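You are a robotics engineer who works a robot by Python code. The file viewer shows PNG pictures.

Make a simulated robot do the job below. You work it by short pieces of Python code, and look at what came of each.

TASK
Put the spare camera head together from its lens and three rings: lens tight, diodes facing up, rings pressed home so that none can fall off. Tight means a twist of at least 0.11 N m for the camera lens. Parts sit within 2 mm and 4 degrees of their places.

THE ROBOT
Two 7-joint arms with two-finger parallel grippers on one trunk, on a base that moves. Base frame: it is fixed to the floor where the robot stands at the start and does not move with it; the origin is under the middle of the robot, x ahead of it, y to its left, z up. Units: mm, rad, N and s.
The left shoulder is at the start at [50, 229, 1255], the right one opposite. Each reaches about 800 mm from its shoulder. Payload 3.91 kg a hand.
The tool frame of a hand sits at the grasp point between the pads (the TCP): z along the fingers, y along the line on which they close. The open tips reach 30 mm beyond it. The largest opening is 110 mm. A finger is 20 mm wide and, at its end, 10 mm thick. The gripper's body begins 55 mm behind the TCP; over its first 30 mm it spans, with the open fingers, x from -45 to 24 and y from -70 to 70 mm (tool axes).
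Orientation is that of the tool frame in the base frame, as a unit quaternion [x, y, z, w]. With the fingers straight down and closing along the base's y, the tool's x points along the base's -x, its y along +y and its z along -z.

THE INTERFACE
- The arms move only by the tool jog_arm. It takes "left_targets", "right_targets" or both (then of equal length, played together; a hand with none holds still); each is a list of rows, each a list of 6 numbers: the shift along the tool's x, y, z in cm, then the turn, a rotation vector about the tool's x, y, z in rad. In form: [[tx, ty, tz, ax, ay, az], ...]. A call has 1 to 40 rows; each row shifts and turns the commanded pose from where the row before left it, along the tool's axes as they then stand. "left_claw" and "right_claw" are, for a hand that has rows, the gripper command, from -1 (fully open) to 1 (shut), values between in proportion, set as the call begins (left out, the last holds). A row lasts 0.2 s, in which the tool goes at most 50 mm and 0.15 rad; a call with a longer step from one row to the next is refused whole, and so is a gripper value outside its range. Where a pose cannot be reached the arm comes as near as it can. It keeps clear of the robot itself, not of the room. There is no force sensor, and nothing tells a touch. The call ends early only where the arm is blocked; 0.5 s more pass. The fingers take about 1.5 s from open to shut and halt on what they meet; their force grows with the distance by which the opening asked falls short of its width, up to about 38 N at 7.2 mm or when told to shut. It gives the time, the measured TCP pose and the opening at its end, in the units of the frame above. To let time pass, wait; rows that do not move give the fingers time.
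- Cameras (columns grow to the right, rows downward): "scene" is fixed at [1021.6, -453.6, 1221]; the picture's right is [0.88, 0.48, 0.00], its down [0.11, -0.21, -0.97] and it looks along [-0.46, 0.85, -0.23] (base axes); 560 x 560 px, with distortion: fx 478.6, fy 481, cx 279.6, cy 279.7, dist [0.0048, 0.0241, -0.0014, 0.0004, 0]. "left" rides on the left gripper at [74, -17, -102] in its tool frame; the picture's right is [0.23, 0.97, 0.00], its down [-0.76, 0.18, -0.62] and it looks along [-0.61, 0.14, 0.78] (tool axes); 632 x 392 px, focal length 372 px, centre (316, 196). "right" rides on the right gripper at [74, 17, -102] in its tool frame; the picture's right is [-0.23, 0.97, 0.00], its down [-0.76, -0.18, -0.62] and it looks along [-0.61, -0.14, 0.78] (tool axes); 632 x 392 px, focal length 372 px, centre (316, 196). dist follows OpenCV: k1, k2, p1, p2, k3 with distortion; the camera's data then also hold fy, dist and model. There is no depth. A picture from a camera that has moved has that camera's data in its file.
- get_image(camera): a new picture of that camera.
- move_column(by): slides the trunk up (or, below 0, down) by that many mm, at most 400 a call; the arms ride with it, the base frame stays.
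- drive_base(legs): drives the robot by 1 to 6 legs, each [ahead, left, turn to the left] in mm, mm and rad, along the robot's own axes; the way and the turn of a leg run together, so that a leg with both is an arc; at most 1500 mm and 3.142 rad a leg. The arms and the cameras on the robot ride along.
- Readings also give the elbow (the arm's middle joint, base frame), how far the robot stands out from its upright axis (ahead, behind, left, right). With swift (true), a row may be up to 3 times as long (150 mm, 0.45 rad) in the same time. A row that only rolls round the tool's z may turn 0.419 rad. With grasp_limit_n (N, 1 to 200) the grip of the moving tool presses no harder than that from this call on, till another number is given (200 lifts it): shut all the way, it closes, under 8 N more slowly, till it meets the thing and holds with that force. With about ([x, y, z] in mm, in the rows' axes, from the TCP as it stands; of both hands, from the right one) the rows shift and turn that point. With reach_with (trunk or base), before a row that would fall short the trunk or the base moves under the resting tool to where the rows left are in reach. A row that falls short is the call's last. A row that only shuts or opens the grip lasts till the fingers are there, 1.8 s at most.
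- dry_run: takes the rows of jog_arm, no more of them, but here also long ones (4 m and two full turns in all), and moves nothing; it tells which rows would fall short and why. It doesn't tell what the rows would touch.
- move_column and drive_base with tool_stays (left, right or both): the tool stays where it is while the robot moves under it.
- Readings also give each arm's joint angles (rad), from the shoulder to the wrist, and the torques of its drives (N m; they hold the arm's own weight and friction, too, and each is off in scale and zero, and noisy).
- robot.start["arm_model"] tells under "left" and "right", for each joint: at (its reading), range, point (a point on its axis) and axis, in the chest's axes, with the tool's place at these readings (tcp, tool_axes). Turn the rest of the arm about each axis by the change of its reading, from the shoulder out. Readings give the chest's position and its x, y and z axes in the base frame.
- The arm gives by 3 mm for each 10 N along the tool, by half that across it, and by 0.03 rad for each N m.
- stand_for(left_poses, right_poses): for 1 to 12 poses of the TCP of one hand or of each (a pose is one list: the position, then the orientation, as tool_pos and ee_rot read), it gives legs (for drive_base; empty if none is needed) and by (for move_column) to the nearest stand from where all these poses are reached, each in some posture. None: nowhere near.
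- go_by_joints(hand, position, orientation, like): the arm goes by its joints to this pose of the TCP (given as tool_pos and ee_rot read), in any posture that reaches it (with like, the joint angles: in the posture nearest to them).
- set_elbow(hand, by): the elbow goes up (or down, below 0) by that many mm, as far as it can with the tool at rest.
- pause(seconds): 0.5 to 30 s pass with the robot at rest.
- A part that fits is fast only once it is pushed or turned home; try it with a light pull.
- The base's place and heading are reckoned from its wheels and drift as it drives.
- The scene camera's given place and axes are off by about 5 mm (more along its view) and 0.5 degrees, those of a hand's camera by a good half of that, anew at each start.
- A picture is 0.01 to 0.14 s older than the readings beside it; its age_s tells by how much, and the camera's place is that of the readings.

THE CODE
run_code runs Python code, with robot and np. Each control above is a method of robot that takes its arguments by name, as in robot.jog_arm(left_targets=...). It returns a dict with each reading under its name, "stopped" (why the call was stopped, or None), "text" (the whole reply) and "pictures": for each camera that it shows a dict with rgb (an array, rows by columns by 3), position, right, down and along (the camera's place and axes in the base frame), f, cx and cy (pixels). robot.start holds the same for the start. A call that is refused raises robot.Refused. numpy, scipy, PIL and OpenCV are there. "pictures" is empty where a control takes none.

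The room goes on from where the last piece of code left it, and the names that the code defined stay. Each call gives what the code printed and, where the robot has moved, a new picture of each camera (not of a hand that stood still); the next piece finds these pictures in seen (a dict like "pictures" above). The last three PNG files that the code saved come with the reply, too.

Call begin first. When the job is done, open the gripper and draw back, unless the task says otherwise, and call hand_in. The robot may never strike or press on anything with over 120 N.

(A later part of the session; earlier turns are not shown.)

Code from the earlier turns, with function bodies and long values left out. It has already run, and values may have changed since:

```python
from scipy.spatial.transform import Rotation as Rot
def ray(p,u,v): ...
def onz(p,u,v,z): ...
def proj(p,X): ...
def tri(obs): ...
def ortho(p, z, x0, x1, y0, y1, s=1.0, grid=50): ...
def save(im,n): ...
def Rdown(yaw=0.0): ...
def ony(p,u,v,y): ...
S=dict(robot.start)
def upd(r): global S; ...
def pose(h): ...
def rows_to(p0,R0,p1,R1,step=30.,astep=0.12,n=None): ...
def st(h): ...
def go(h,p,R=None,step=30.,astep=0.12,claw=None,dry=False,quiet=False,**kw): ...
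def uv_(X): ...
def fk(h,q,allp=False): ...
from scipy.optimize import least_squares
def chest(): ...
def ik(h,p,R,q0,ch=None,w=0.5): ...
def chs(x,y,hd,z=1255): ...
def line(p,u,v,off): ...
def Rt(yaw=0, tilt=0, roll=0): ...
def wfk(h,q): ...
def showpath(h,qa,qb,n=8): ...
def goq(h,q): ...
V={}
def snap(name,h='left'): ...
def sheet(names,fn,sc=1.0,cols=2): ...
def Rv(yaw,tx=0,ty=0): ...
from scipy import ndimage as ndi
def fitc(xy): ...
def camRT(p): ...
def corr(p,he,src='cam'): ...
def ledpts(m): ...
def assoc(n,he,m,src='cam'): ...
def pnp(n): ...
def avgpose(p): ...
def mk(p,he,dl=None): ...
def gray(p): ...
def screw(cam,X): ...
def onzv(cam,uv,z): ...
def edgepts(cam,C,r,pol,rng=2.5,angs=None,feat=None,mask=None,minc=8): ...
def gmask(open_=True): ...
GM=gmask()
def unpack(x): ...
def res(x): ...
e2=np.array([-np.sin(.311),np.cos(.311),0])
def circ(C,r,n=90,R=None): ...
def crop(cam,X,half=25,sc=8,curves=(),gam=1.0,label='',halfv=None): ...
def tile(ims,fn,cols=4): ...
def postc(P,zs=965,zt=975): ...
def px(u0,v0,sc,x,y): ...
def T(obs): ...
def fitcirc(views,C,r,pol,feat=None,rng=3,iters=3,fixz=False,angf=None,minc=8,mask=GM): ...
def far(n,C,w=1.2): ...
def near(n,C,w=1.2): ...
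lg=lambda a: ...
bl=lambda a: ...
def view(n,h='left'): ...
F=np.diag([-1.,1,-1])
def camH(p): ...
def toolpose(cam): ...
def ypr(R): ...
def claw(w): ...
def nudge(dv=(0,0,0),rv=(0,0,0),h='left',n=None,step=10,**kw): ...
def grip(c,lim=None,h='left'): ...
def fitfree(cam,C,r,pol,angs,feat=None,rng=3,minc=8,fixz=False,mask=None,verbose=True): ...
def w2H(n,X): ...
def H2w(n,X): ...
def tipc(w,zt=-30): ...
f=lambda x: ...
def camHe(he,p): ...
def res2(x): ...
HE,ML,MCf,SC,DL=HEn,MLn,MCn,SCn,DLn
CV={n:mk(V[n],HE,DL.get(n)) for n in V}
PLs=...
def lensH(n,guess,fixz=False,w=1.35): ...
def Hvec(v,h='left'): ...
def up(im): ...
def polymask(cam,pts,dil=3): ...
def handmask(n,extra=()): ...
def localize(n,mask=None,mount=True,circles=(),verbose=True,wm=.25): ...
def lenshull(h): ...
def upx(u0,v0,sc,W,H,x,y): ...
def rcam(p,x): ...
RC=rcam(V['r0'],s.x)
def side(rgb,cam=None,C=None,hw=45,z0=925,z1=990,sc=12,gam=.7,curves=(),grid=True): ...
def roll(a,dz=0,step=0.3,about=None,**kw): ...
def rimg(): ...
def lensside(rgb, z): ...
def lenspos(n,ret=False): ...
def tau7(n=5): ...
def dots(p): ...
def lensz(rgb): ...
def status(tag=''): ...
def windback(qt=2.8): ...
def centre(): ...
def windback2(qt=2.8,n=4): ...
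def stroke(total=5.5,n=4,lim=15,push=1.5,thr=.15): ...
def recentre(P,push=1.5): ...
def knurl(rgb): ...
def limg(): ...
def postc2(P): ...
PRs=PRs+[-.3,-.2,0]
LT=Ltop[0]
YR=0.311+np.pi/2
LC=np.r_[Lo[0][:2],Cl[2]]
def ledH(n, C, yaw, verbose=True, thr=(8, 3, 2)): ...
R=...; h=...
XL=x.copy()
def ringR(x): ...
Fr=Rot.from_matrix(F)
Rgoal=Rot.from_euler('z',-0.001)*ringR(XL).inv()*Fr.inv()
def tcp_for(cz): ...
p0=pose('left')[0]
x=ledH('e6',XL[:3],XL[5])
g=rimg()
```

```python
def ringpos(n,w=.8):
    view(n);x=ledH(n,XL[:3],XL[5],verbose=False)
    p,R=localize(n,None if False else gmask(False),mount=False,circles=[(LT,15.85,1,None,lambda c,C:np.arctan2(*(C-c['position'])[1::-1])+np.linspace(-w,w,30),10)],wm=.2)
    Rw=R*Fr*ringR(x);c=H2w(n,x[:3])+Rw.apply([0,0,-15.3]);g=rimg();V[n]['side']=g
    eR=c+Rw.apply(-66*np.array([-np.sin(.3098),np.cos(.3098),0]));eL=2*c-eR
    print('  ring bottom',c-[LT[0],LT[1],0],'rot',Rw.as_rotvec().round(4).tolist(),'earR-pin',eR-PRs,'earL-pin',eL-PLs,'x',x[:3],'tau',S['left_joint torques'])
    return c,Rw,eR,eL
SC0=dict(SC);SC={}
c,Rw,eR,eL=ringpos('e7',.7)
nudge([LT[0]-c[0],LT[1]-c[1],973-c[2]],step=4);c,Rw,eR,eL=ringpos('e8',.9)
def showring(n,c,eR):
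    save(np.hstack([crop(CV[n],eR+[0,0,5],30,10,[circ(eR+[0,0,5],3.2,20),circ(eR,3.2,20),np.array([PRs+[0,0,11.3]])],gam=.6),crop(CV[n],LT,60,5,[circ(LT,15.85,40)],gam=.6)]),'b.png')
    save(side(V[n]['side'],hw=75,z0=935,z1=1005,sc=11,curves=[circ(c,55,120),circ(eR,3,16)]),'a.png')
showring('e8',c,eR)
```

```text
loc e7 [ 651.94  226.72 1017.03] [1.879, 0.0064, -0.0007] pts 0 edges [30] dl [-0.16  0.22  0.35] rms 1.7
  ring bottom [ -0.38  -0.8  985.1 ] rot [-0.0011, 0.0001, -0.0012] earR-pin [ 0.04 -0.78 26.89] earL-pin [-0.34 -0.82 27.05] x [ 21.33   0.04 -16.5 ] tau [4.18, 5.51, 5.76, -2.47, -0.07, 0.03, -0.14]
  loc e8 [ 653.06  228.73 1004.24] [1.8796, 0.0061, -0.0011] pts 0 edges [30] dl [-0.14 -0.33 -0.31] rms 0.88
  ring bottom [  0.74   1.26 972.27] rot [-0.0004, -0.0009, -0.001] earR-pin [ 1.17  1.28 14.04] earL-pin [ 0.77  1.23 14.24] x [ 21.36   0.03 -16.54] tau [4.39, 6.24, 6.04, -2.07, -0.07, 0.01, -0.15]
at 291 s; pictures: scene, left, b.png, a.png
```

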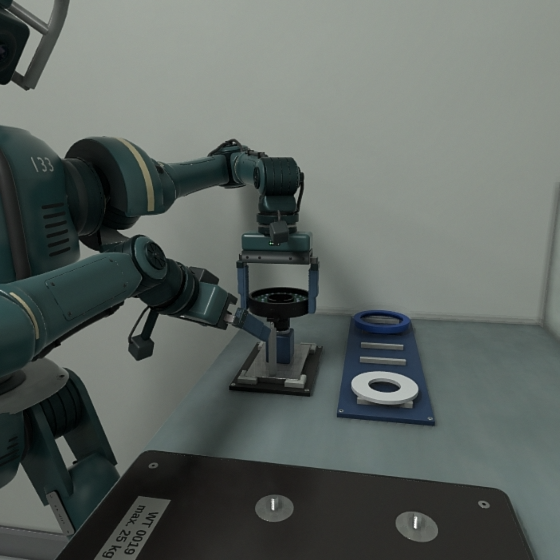

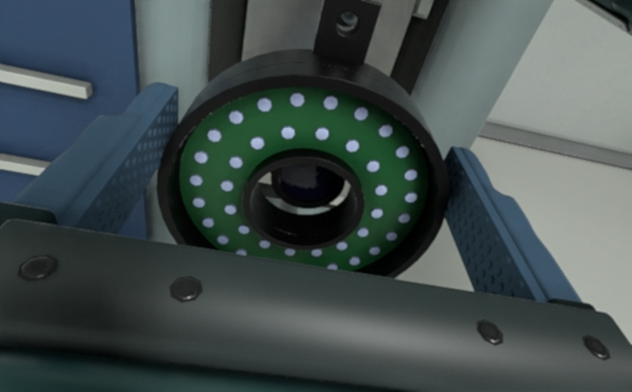

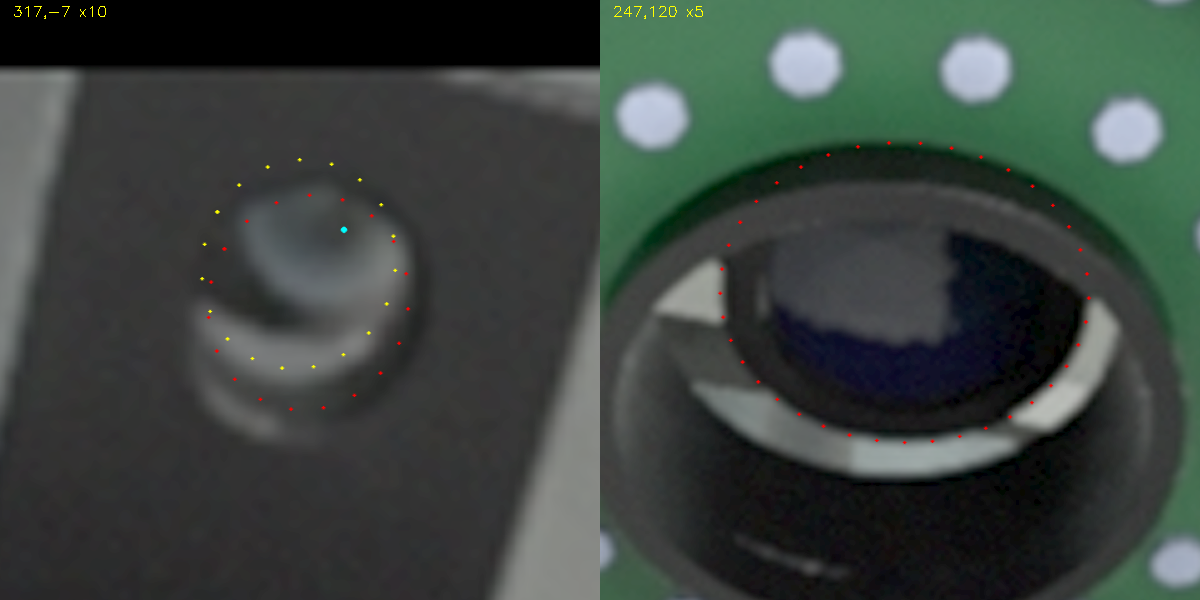

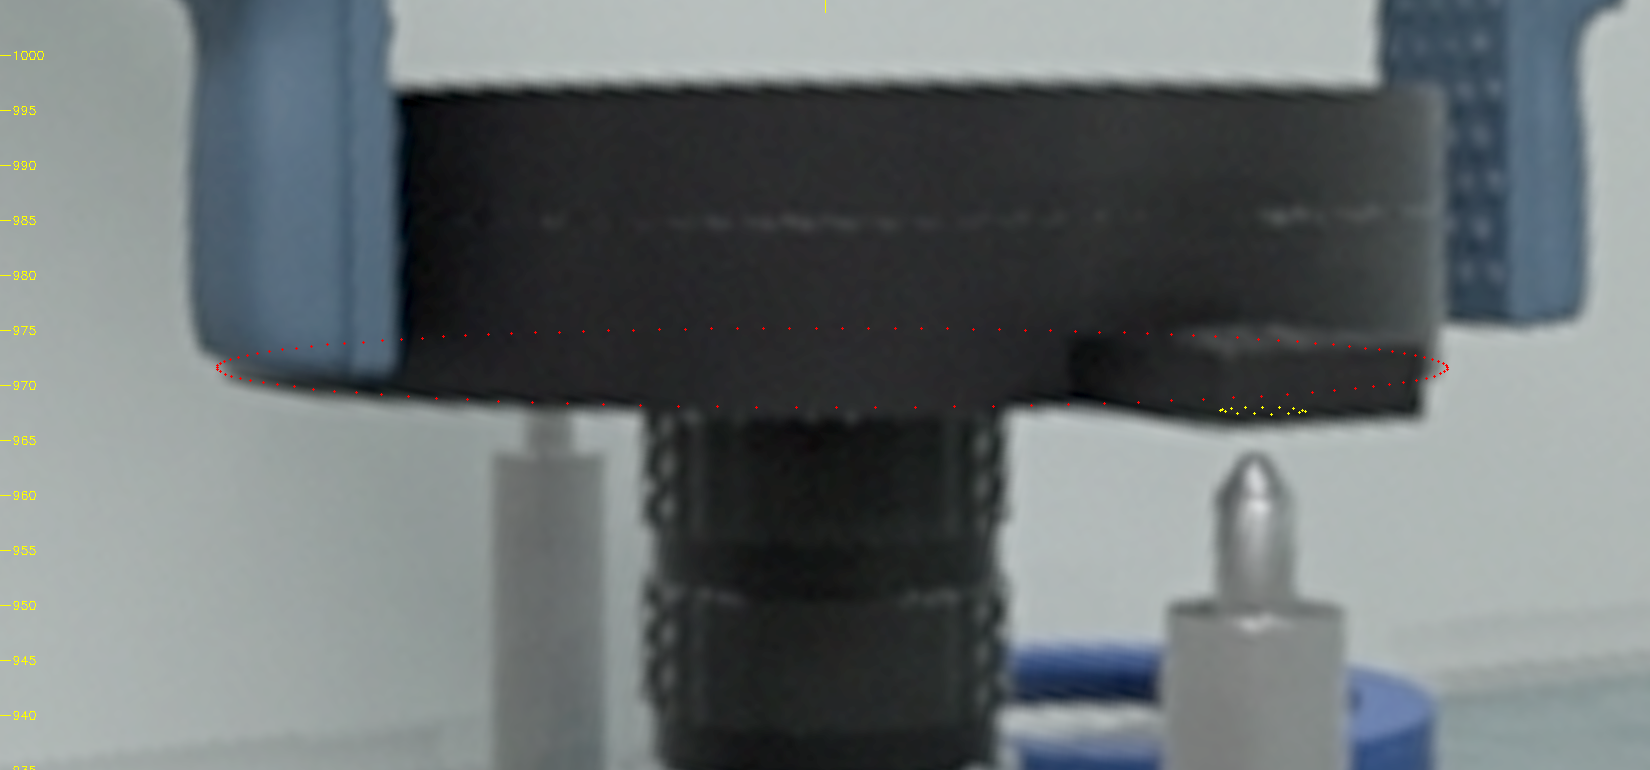

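```python
for i in range(3):
    nudge([.8*(LT[0]-c[0]),.8*(LT[1]-c[1]),0]);c,Rw,eR,eL=ringpos('e9',.9)
    if np.hypot(*(c-LT)[:2])<.6:break
zc=c[2];ims=[]
for dz in(4,4,3,2):
    nudge([0,0,-dz],step=1.5);zc-=dz;c,Rw,eR,eL=ringpos('e9',.9);print('commanded',zc,'lag',c[2]-zc)
    ims.append(side(V['e9']['side'],hw=75,z0=940,z1=1000,sc=6))
    if c[2]-zc>2.5:break
tile(ims,'c.png',2);showring('e9',c,eR)
```

```text
loc e9 [ 652.4   228.21 1004.83] [1.8795, 0.0073, -0.0008] pts 0 edges [30] dl [-0.26 -0.28 -0.28] rms 0.8
  ring bottom [  0.09   0.67 972.87] rot [-0.0019, -0.0005, -0.0008] earR-pin [ 0.52  0.7  14.72] earL-pin [ 0.11  0.64 14.76] x [ 21.34   0.03 -16.5 ] tau [4.1, 5.68, 5.95, -2.08, -0.12, 0.02, -0.14]
  loc e9 [ 653.05  227.25 1005.11] [1.8785, 0.006, 0.0007] pts 0 edges [30] dl [-0.33 -0.48 -0.27] rms 0.76
  ring bottom [  0.69  -0.27 973.18] rot [-0.0012, 0.0017, -0.0017] earR-pin [ 1.07 -0.26 14.94] earL-pin [ 0.76 -0.28 15.16] x [ 21.33   0.03 -16.49] tau [4.08, 5.9, 6.08, -1.9, -0.07, 0.01, -0.14]
  loc e9 [ 653.02  227.34 1005.09] [1.8786, 0.0059, 0.0007] pts 0 edges [30] dl [-0.36 -0.45 -0.28] rms 0.85
  ring bottom [  0.66  -0.14 973.12] rot [-0.0008, 0.0009, -0.0019] earR-pin [ 1.03 -0.13 14.87] earL-pin [ 0.75 -0.14 15.1 ] x [ 21.37   0.03 -16.55] tau [4.52, 5.72, 5.92, -2.23, -0.13, 0.02, -0.18]
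  loc e9 [ 652.16  227.14 1000.27] [1.8791, 0.0055, -0.0012] pts 0 edges [] dl [0. 0. 0.] rms 0.0
  ring bottom [ -0.14  -0.32 968.32] rot [0.0, -0.0008, -0.0013] earR-pin [ 0.26 -0.31 10.06] earL-pin [-0.09 -0.34 10.33] x [ 21.35   0.03 -16.53] tau [4.38, 5.32, 5.88, -1.98, -0.04, 0.14, -0.16]
commanded 969.1172842360392 lag -0.7940428536020363
  loc e9 [651.87 227.11 996.78] [1.8768, 0.0051, -0.003] pts 0 edges [] dl [0. 0. 0.] rms 0.0
  ring bottom [ -0.34  -0.34 964.89] rot [0.0006, -0.0014, -0.0033] earR-pin [-0.06 -0.36  6.6 ] earL-pin [-0.17 -0.32  6.92] x [ 21.33   0.03 -16.48] tau [3.72, 5.21, 5.5, -1.51, 0.25, -0.02, -0.11]
commanded 965.1172842360392 lag -0.22627242059616037
  loc e9 [652.42 227.48 993.28] [1.8781, 0.0079, -0.0007] pts 0 edges [] dl [0. 0. 0.] rms 0.0
  ring bottom [  0.14  -0.06 961.3 ] rot [-0.0024, -0.0009, -0.0023] earR-pin [ 0.48 -0.06  3.18] earL-pin [ 0.25 -0.06  3.14] x [ 21.34   0.03 -16.51] tau [4.19, 6.24, 6.02, -1.85, -0.02, 0.13, -0.15]
commanded 962.1172842360392 lag -0.8221060471347528
  loc e9 [651.87 227.33 991.34] [1.878, 0.0056, -0.0011] pts 0 edges [] dl [0. 0. 0.] rms 0.0
  ring bottom [ -0.42  -0.12 959.37] rot [-0.0001, -0.0005, -0.0023] earR-pin [-0.09 -0.12  1.1 ] earL-pin [-0.31 -0.11  1.37] x [ 21.37   0.03 -16.55] tau [4.28, 5.89, 5.81, -1.87, -0.08, 0.07, -0.15]
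commanded 960.1172842360392 lag -0.747617350195469
at 299 s; pictures: scene, left, c.png, b.png, a.png
```

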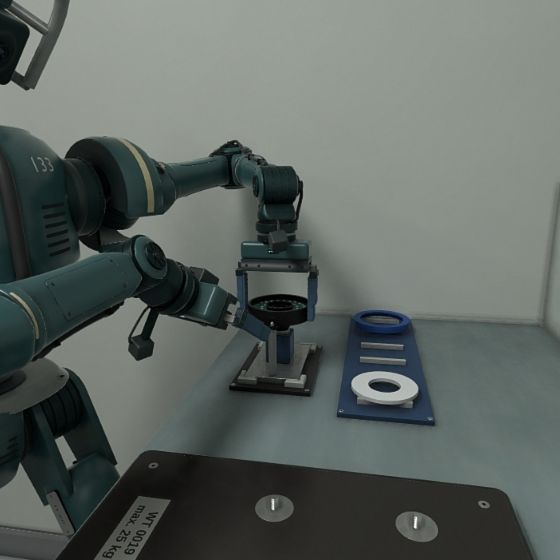

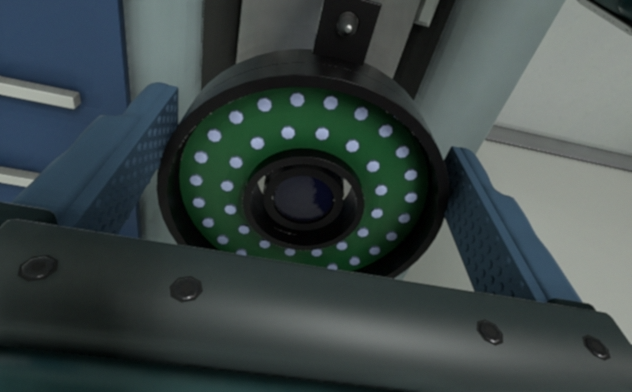

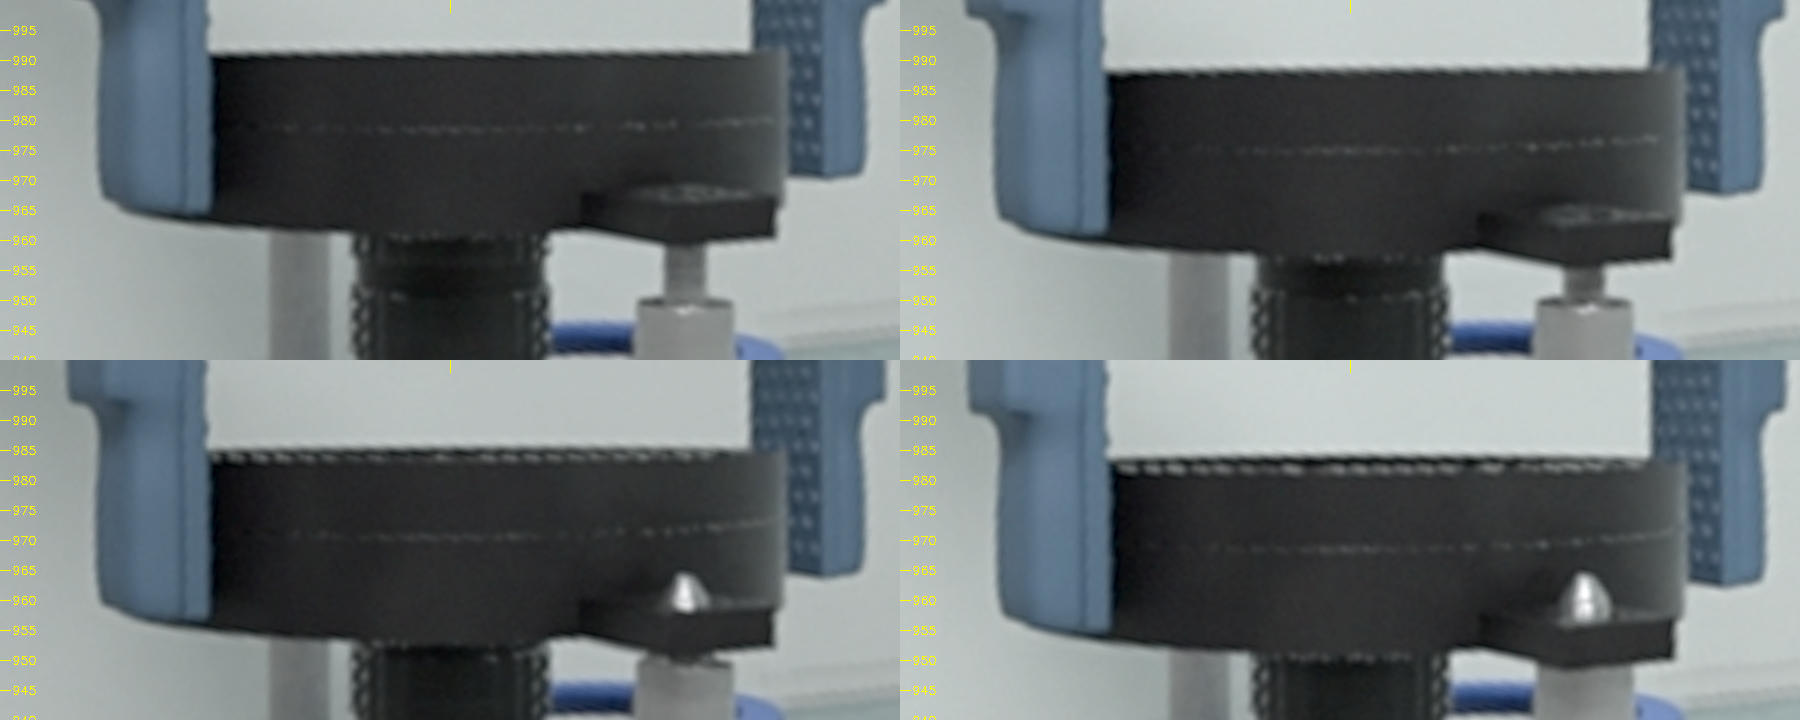

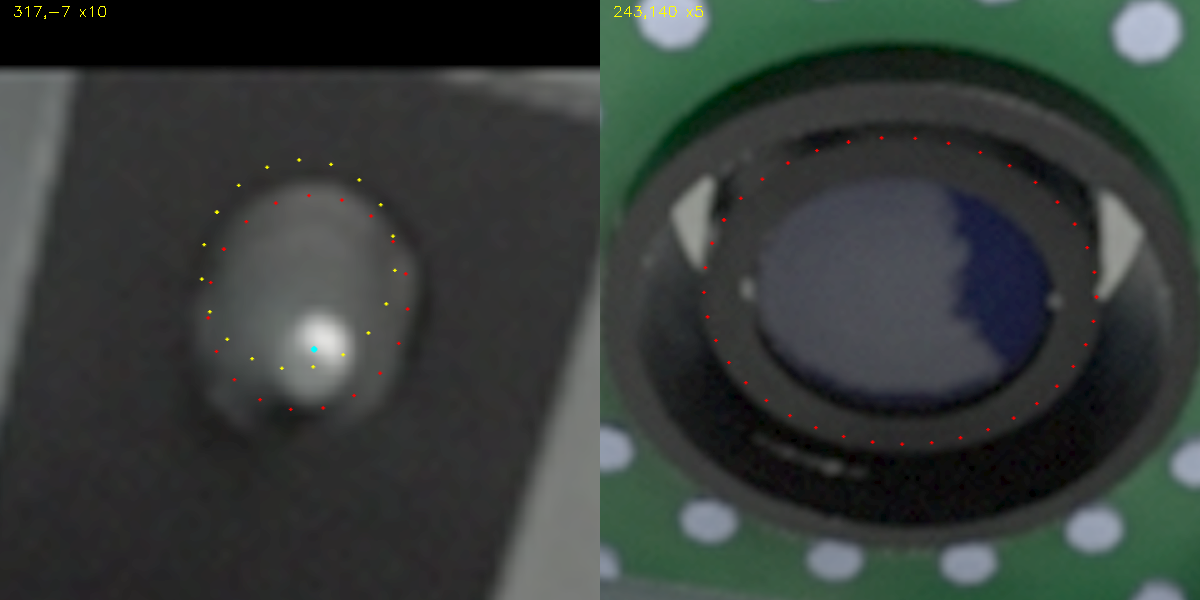

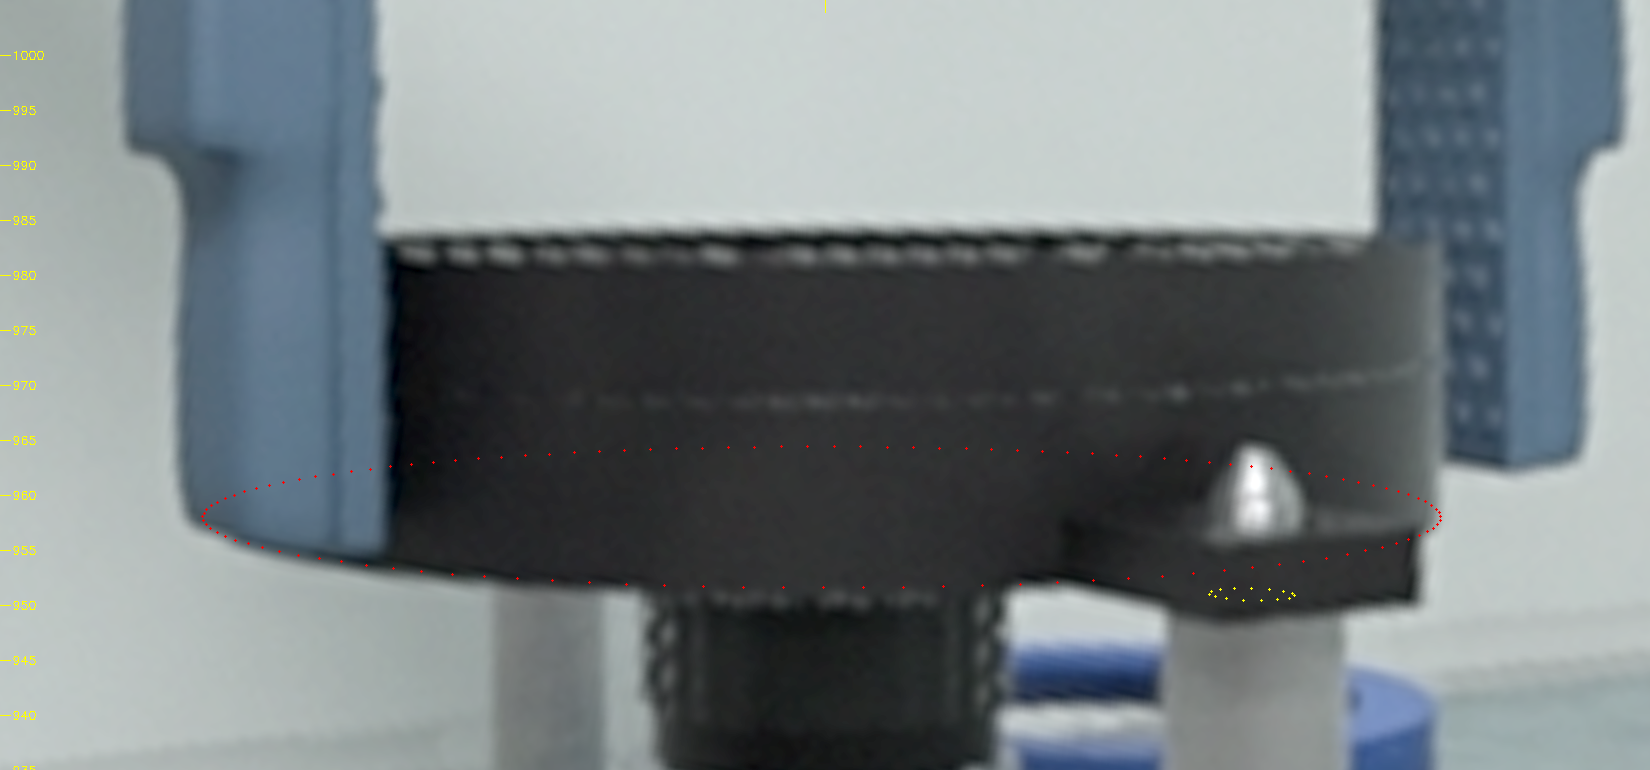

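```python
def ringside(rgb):
    # z of the near bottom edge of the LED ring at two places, and of the ear's lower corner
    out=[]
    for x0 in(-38,20,40):
        im=side(rgb,hw=75,z0=940,z1=960,sc=10,gam=1,grid=False).astype(float).mean(2)[:,int((x0+75-1.5)*10):int((x0+75+1.5)*10)].mean(1)
        d=ndi.gaussian_filter1d(np.log(im),3,order=1);out.append(round(960-d.argmax()/10,1))
    return out
print(ringside(V['e9']['side']));ims=[]
for dz in(1.5,1.5,2):
    nudge([0,0,-dz],step=1.);zc-=dz;c,Rw,eR,eL=ringpos('e9',.9);print('commanded',zc,'lag',c[2]-zc,ringside(V['e9']['side']))
    ims.append(side(V['e9']['side'],hw=75,z0=940,z1=1000,sc=6))
tile(ims,'c.png',2)
```

```text
[np.float64(953.2), np.float64(952.1), np.float64(948.9)]
  loc e9 [651.05 226.54 991.46] [1.8756, 0.0047, -0.0006] pts 0 edges [] dl [0. 0. 0.] rms 0.0
  ring bottom [ -1.22  -0.9  959.58] rot [0.0004, 0.0008, -0.0046] earR-pin [-1.02 -0.95  1.25] earL-pin [-0.96 -0.85  1.64] x [ 21.33   0.03 -16.49] tau [3.2, 5.11, 4.75, -1.66, -0.01, 0.08, -0.07]
commanded 958.6172842360392 lag 0.9608088017515684 [np.float64(953.0), np.float64(952.0), np.float64(948.7)]
  loc e9 [651.35 227.01 991.58] [1.8757, 0.003, 0.0002] pts 0 edges [] dl [0. 0. 0.] rms 0.0
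  ring bottom [ -0.96  -0.39 959.69] rot [0.0004, 0.0014, -0.0047] earR-pin [-0.77 -0.44  1.36] earL-pin [-0.7  -0.34  1.76] x [ 21.36   0.03 -16.52] tau [2.7, 4.04, 4.27, -1.15, 0.35, 0.61, -0.05]
commanded 957.1172842360392 lag 2.5730331726076656 [np.float64(953.3), np.float64(952.1), np.float64(948.8)]
  loc e9 [651.29 226.95 991.56] [1.8772, 0.0022, -0.0021] pts 0 edges [] dl [0. 0. 0.] rms 0.0
  ring bottom [ -0.98  -0.42 959.69] rot [0.0009, -0.0008, -0.0032] earR-pin [-0.69 -0.44  1.36] earL-pin [-0.81 -0.4   1.74] x [ 21.36   0.02 -16.52] tau [1.57, 3.38, 2.93, -0.45, 0.4, 0.5, -0.05]
commanded 955.1172842360392 lag 4.568028198813295 [np.float64(953.3), np.float64(952.1), np.float64(948.8)]
at 302 s; pictures: scene, c.png
```

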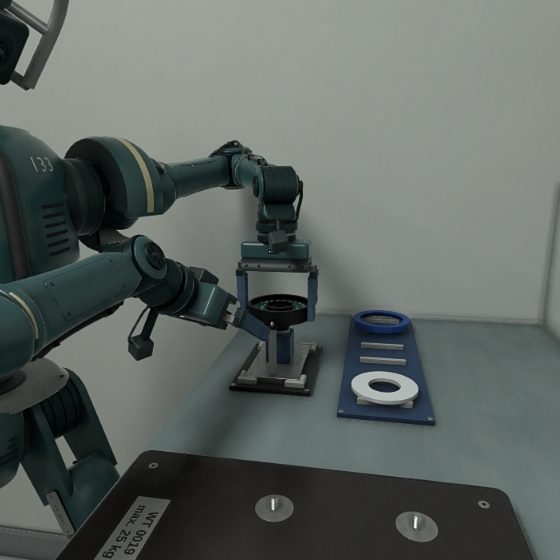

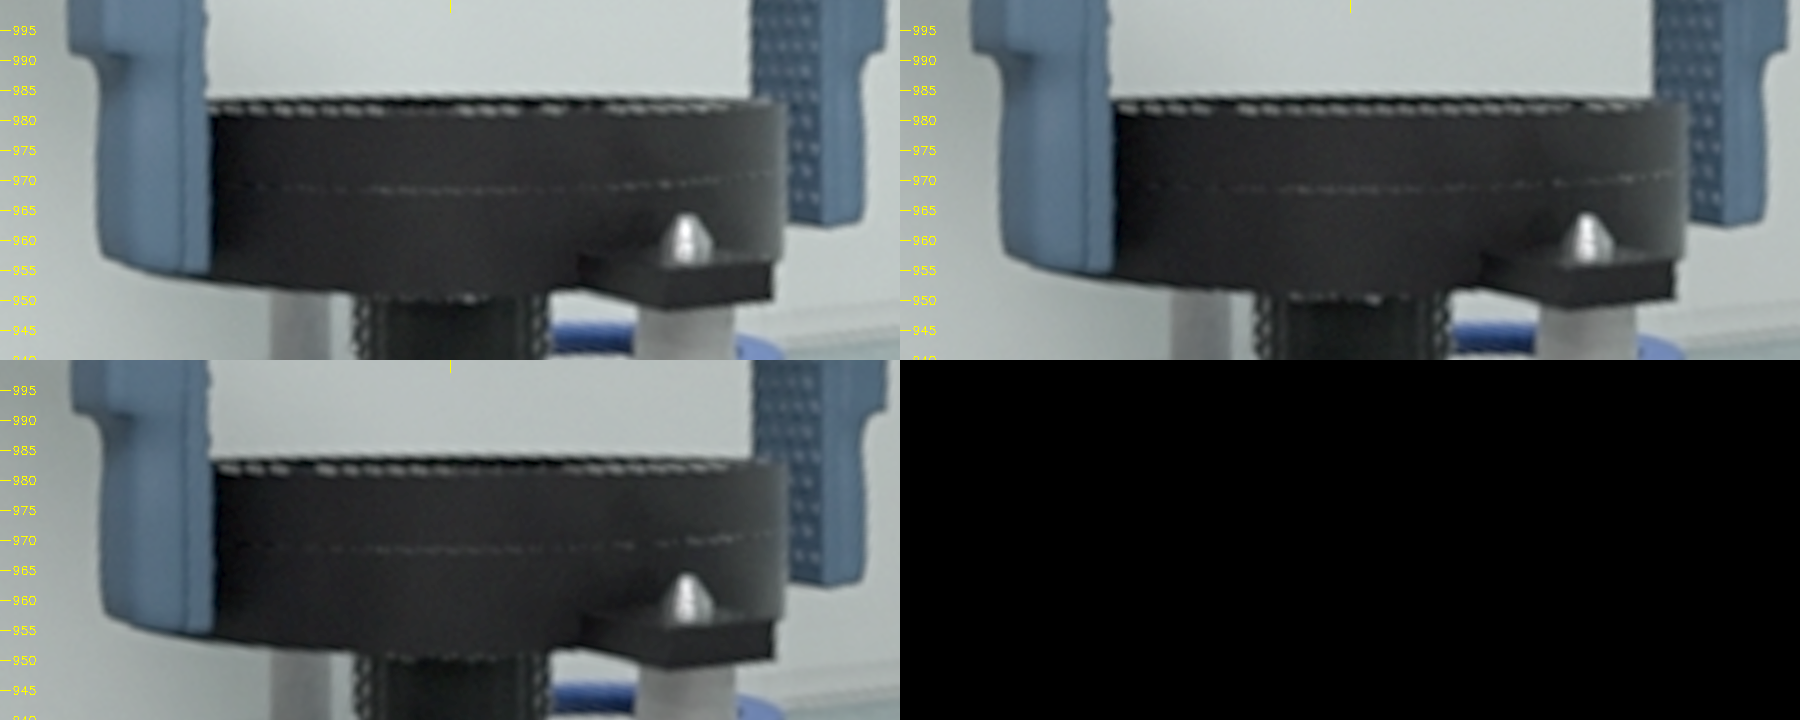

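```python
ims=[side(V['e9']['side'],hw=75,z0=940,z1=1000,sc=6)]
for dz in(2,2,2):
    r=nudge([0,0,-dz],step=1.);zc-=dz;c,Rw,eR,eL=ringpos('e9',.9);print('commanded',zc,'lag',c[2]-zc,ringside(V['e9']['side']))
    ims.append(side(V['e9']['side'],hw=75,z0=940,z1=1000,sc=6))
    if r['stopped'] or c[2]<958.6:break
tile(ims,'c.png',2)
```

```text
loc e9 [652.12 227.52 990.74] [1.8772, 0.0017, -0.0025] pts 0 edges [] dl [0. 0. 0.] rms 0.0
  ring bottom [ -0.14   0.16 958.88] rot [0.0007, -0.0011, -0.0032] earR-pin [0.15 0.14 0.58] earL-pin [0.03 0.18 0.92] x [ 21.37   0.02 -16.52] tau [0.22, 3.4, 1.66, -0.87, 0.22, 0.03, -0.04]
commanded 953.1172842360392 lag 5.767423874705628 [np.float64(953.0), np.float64(951.9), np.float64(948.7)]
  loc e9 [652.29 226.85 991.13] [1.8809, -0.0027, -0.0062] pts 0 edges [] dl [0. 0. 0.] rms 0.0
  ring bottom [ -0.05  -0.28 959.6 ] rot [0.0012, -0.0009, -0.0023] earR-pin [ 0.29 -0.28  1.27] earL-pin [ 0.06 -0.27  1.68] x [ 21.54   0.01 -16.28] tau [-0.44, 2.85, 0.77, -0.3, 0.37, 0.57, -0.12]
commanded 951.1172842360392 lag 8.487125290877202 [np.float64(952.9), np.float64(951.7), np.float64(948.5)]
  loc e9 [652.72 226.57 991.56] [1.8809, -0.004, -0.0079] pts 0 edges [] dl [0. 0. 0.] rms 0.0
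  ring bottom [  0.32  -0.38 960.34] rot [0.0012, 0.0003, -0.0028] earR-pin [ 0.63 -0.4   1.98] earL-pin [ 0.46 -0.37  2.44] x [ 21.69   0.02 -16.01] tau [-0.93, 2.36, 0.38, -0.63, 0.3, 0.53, -0.15]
commanded 949.1172842360392 lag 11.223416613765949 [np.float64(952.7), np.float64(951.6), np.float64(948.2)]
at 306 s; pictures: scene, c.png
```

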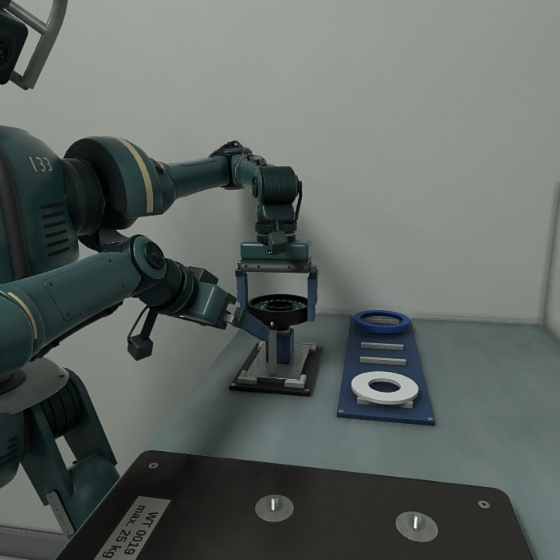

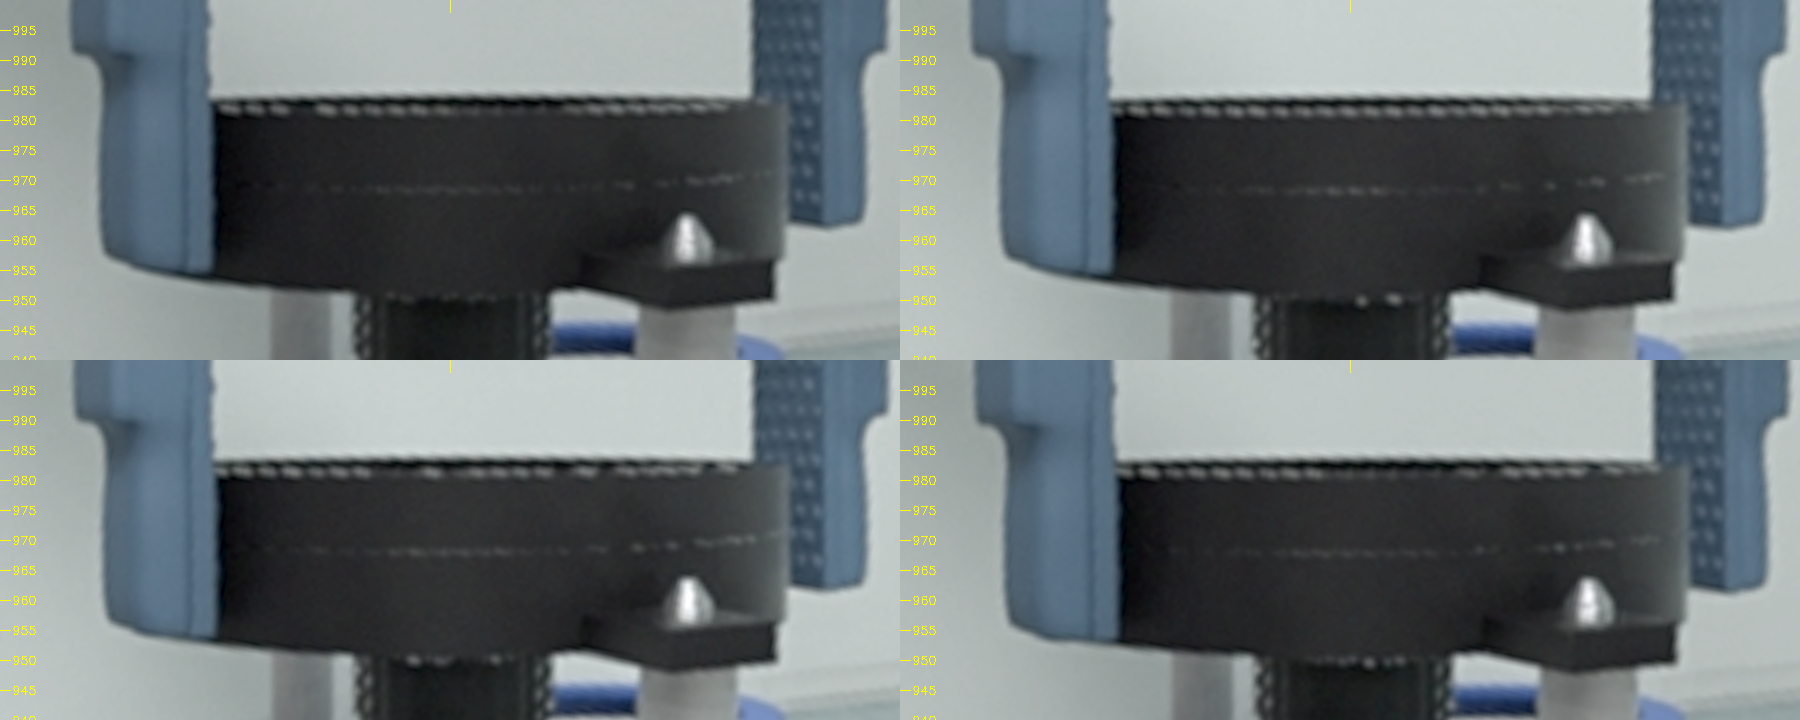

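```python
nudge([0,0,8.5],step=2);zc+=8.5;c,Rw,eR,eL=ringpos('e9',.9);print('commanded',zc,'lag',c[2]-zc,ringside(V['e9']['side']))
RC0=dict(RC);xr=s_rc=np.array([0.65,2.66,1.23,0,0,0])
print(RC['position'])
Rrc,trc=camRT(V['r0']);dRr=np.stack([RC['right'],RC['down'],RC['along']],1)@Rrc.T;dtr=RC['position']-trc
def rview(n):
    global RC
    upd(robot.pause(seconds=.5));p=snap(n,'right');R,t=camRT(p);R=dRr@R
    RC=dict(position=t+dtr,right=R[:,0],down=R[:,1],along=R[:,2],f=p['f'],cx=p['cx'],cy=p['cy'],rgb=p['rgb']);CV[n]=RC;return p['rgb']
nudge([0,0,958.8-RC['position'][2]],h='right');g=rview('r1');print(RC['position'])
save(side(g,hw=75,z0=940,z1=995,sc=12,gam=.6),'a.png')
```

```text
loc e9 [652.57 228.94 992.55] [1.8805, 0.0018, -0.007] pts 0 edges [17] dl [0.12 1.51 0.8 ] rms 1.16
  ring bottom [  0.19   1.95 961.18] rot [-0.0, -0.0003, -0.0034] earR-pin [0.46 1.93 2.91] earL-pin [0.37 1.98 3.19] x [ 21.77   0.01 -16.03] tau [2.74, 5.07, 4.57, -0.77, 0.43, -0.13, -0.1]
commanded 957.6172842360392 lag 3.563178991503378 [np.float64(952.9), np.float64(951.9), np.float64(948.6)]
[599.05 -16.84 989.33]
[596.75 -17.34 959.13]
at 309 s; pictures: scene, right, a.png
```

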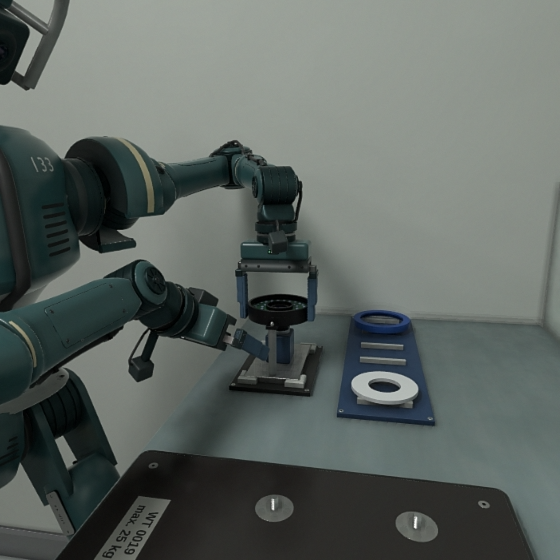

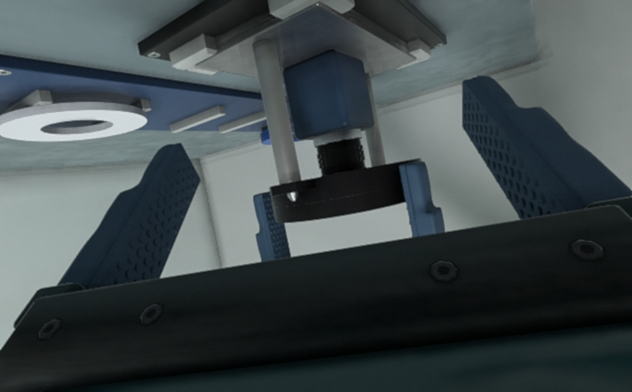

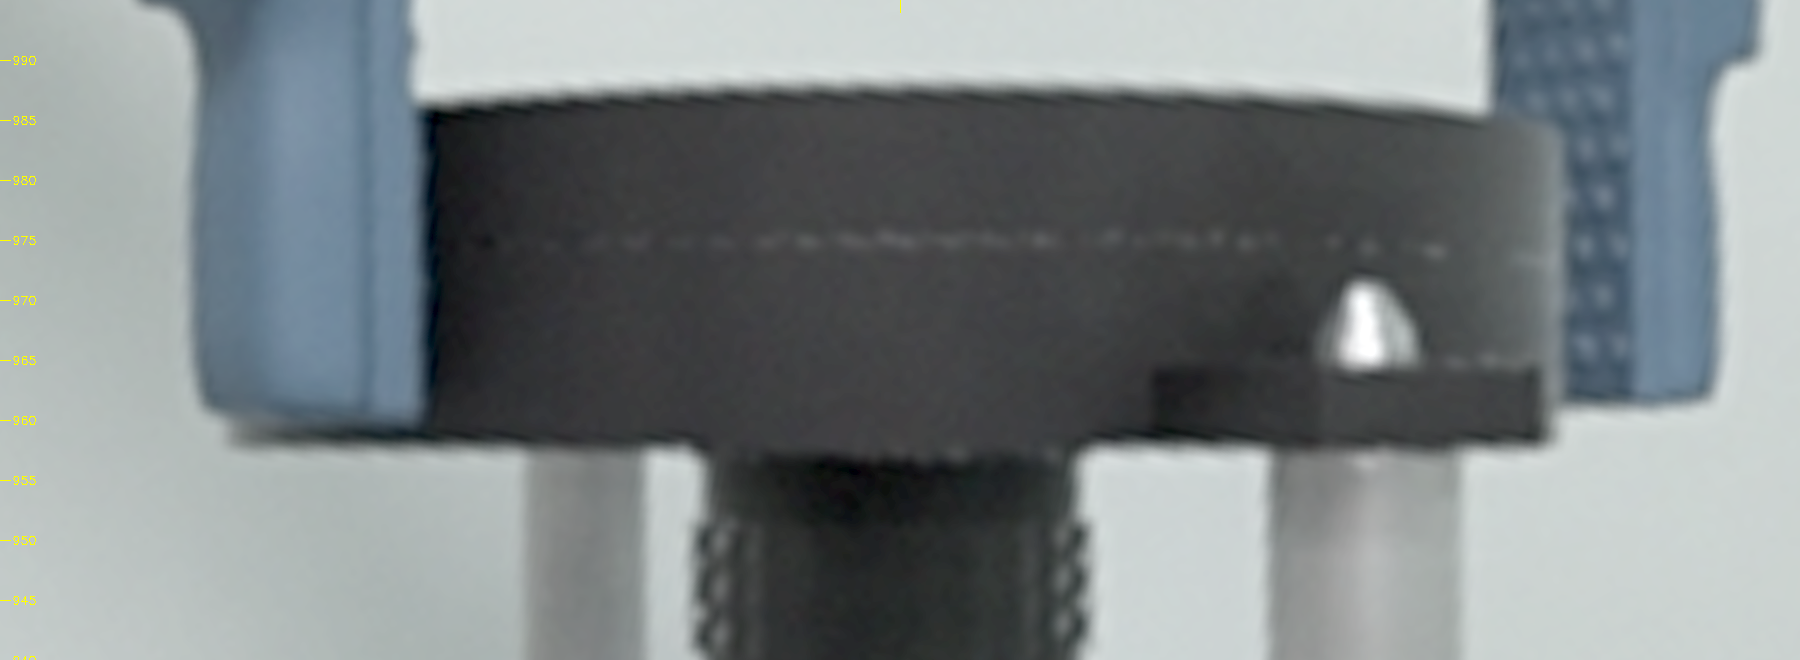

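```python
ims=[side(g,hw=75,z0=885,z1=995,sc=6,gam=.6)]
for dz in(3,1.5,1.5):
    nudge([0,0,dz],step=1.5);zc+=dz;upd(robot.pause(seconds=.5));g=rimg();print(zc,pose('left')[0],S['left_joint torques']);ims.append(side(g,hw=75,z0=885,z1=995,sc=6,gam=.6))
tile(ims,'a.png',2)
```

```text
960.6172842360392 [652.  227.2 991.1] [4.24, 5.96, 6.21, -1.07, 0.44, -0.05, -0.14]
962.1172842360392 [652.5 227.2 991.5] [6.33, 5.61, 8.61, -2.32, -0.09, 0.29, -0.2]
963.6172842360392 [652.6 227.5 993.8] [6.58, 6.73, 7.95, -1.81, -0.1, 0.28, -0.21]
at 312 s; pictures: scene, a.png
```

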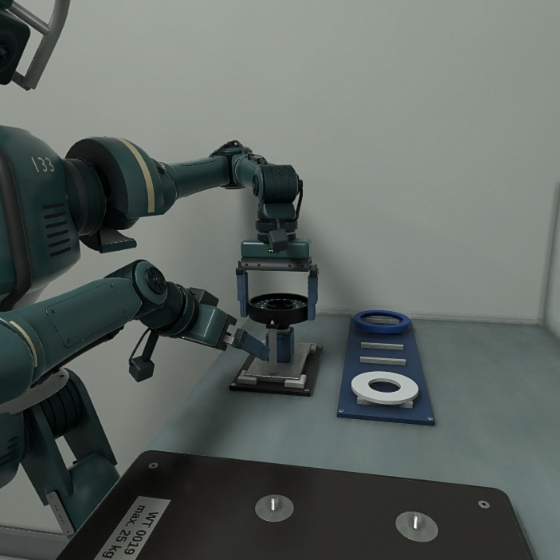

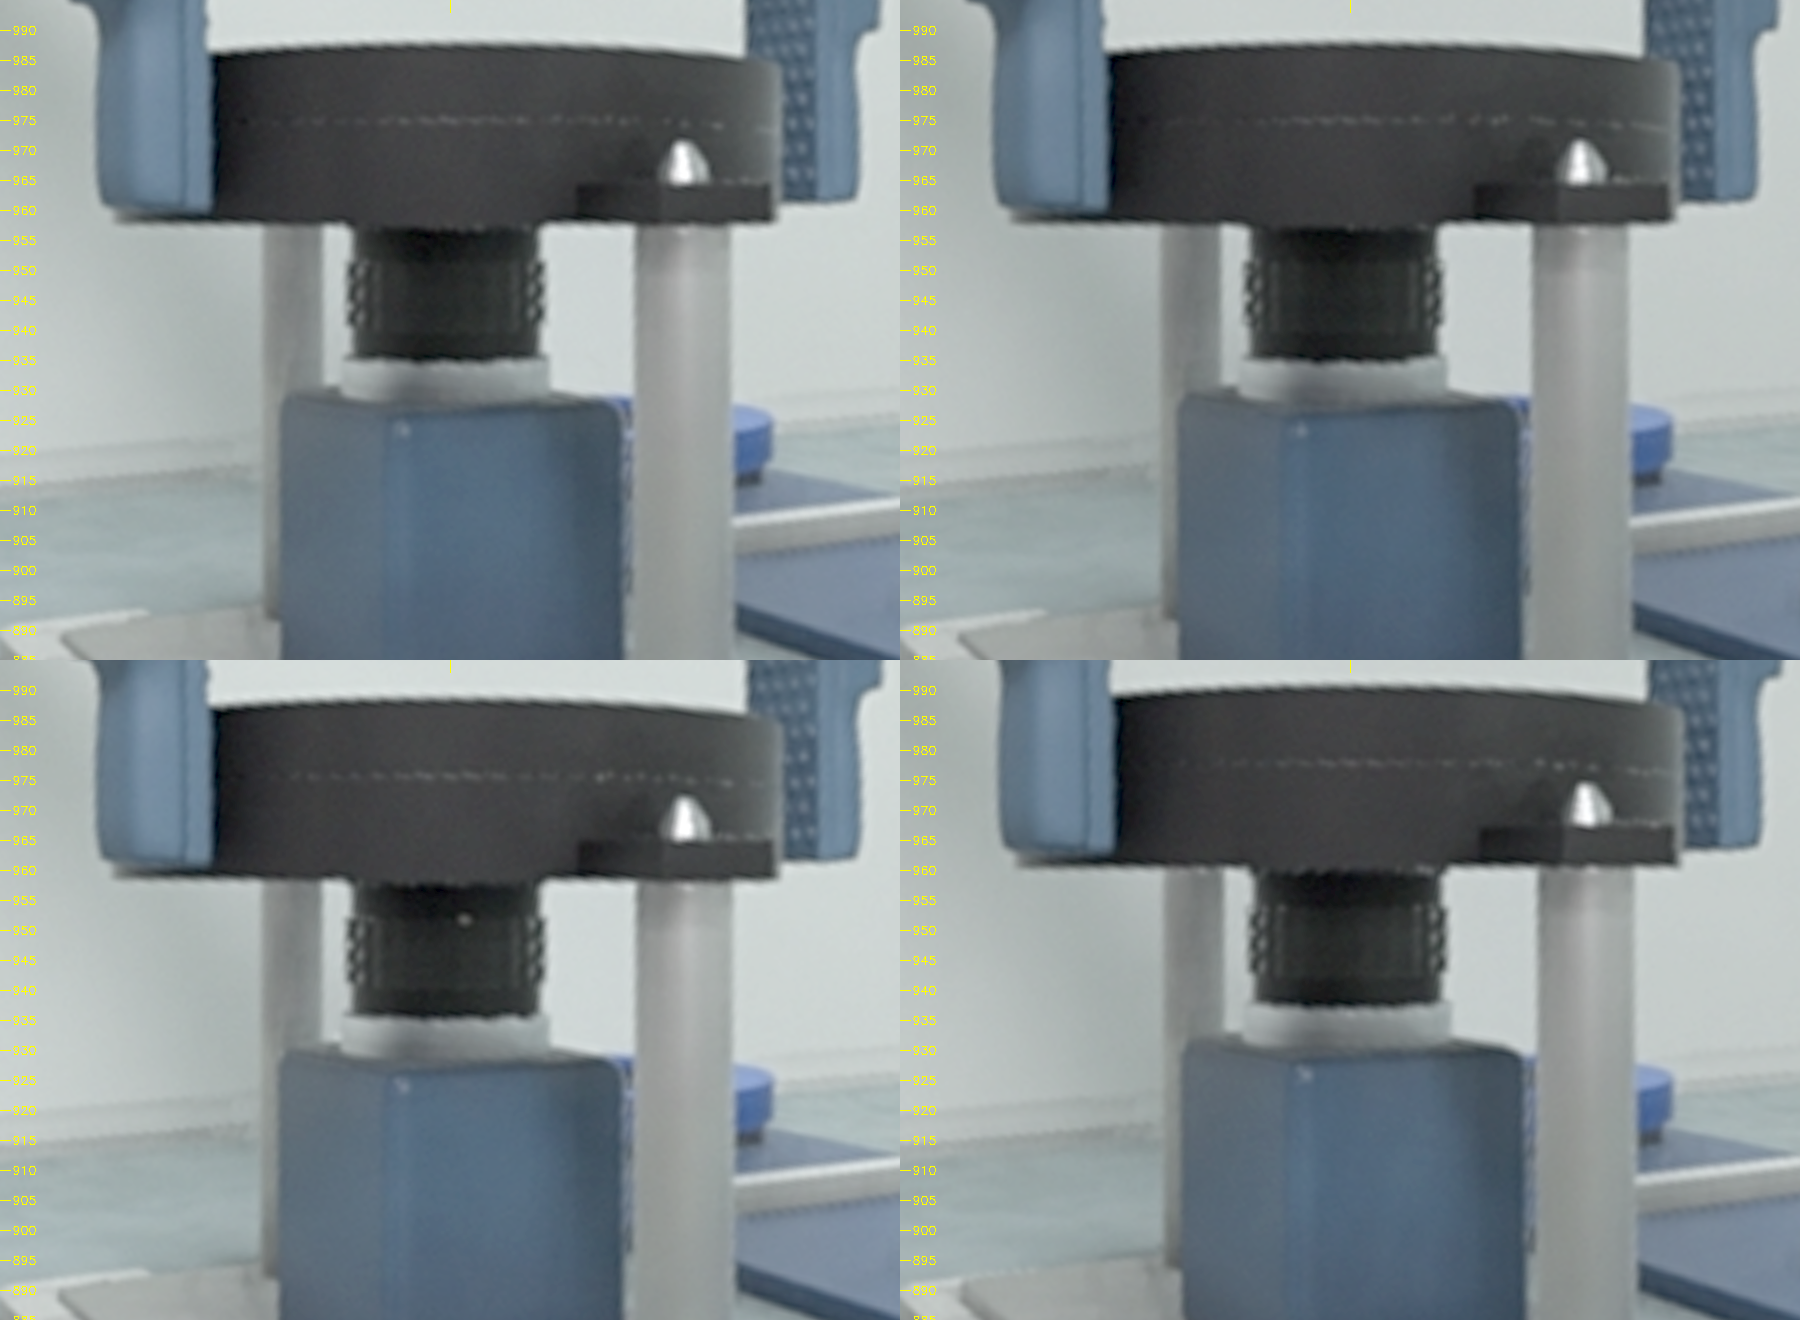

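```python
nudge([0,0,-5],step=1.2);upd(robot.pause(seconds=.5));print(pose('left')[0],S['left_joint torques'])
print(grip(-1,200));nudge(-e2*14+[0,0,1],step=3);nudge([0,0,45],step=10)
SC=dict(SC0)
g=rimg()
qv=[]
for i,(yaw,off,z) in enumerate([(1.88,10,1050),(0.9,10,1050),(0.31,5,1055),(-0.6,10,1050)]):
    R=Rdown(yaw);go('left',np.r_[LT[:2],z]+R.apply([off,0,0]),R,quiet=True,astep=.14);n='q%d'%i;view(n);qv.append(n);localize(n,GM,mount=False)
    x=ledH(n,w2H(n,[LT[0],LT[1],974]),-yaw-.002);p,R=toolpose(CV[n]);print('   LED plane centre',H2w(n,x[:3]),(R*Fr*ringR(x)).as_rotvec().round(4).tolist())
sheet(qv,'a.png',1.4)
```

```text
[651.3 227.3 990.4] [3.8, 5.14, 5.14, -0.95, 0.45, 0.08, -0.24]
110.1
  loc q0 [ 650.21  238.4  1051.04] [1.8838, 0.005, 0.0012] pts 1 edges [] dl [ 0.09 -1.6  -0.34] rms 1.29
  ledH [  8.33   2.12 -75.49] [-0.0021, -0.0018, -1.8827] n 40 rms 0.08
   LED plane centre [645.65 245.29 975.51] [-0.0028, -0.0018, 0.0011]
  loc q1 [ 636.84  239.27 1047.4 ] [0.8931, -0.0006, -0.0001] pts 3 edges [] dl [ 0.26 -0.54 -0.39] rms 0.53
  ledH [ 11.28  -1.79 -71.88] [-0.0006, 0.0007, -0.8937] n 40 rms 0.1
   LED plane centre [645.33 246.97 975.54] [-0.0005, -0.0005, -0.0006]
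  loc q2 [ 643.28  244.79 1055.31] [0.3159, 0.002, -0.0026] pts 3 edges [] dl [-0.34  0.39 -0.03] rms 0.45
  ledH [  2.85   2.   -80.03] [-0.0018, -0.0033, -0.3172] n 37 rms 0.1
   LED plane centre [645.27 247.33 975.26] [-0.0037, -0.0026, -0.0013]
  loc q3 [ 637.7   252.99 1051.19] [-0.6034, 0.0023, 0.005] pts 2 edges [] dl [ 0.37 -0.18 -0.02] rms 0.33
  ledH [  9.83  -1.   -75.97] [-0.0056, -0.0001, 0.6033] n 40 rms 0.07
   LED plane centre [645.3  247.   975.19] [0.0007, 0.0022, -0.0001]
at 326 s; pictures: scene, left, a.png
```

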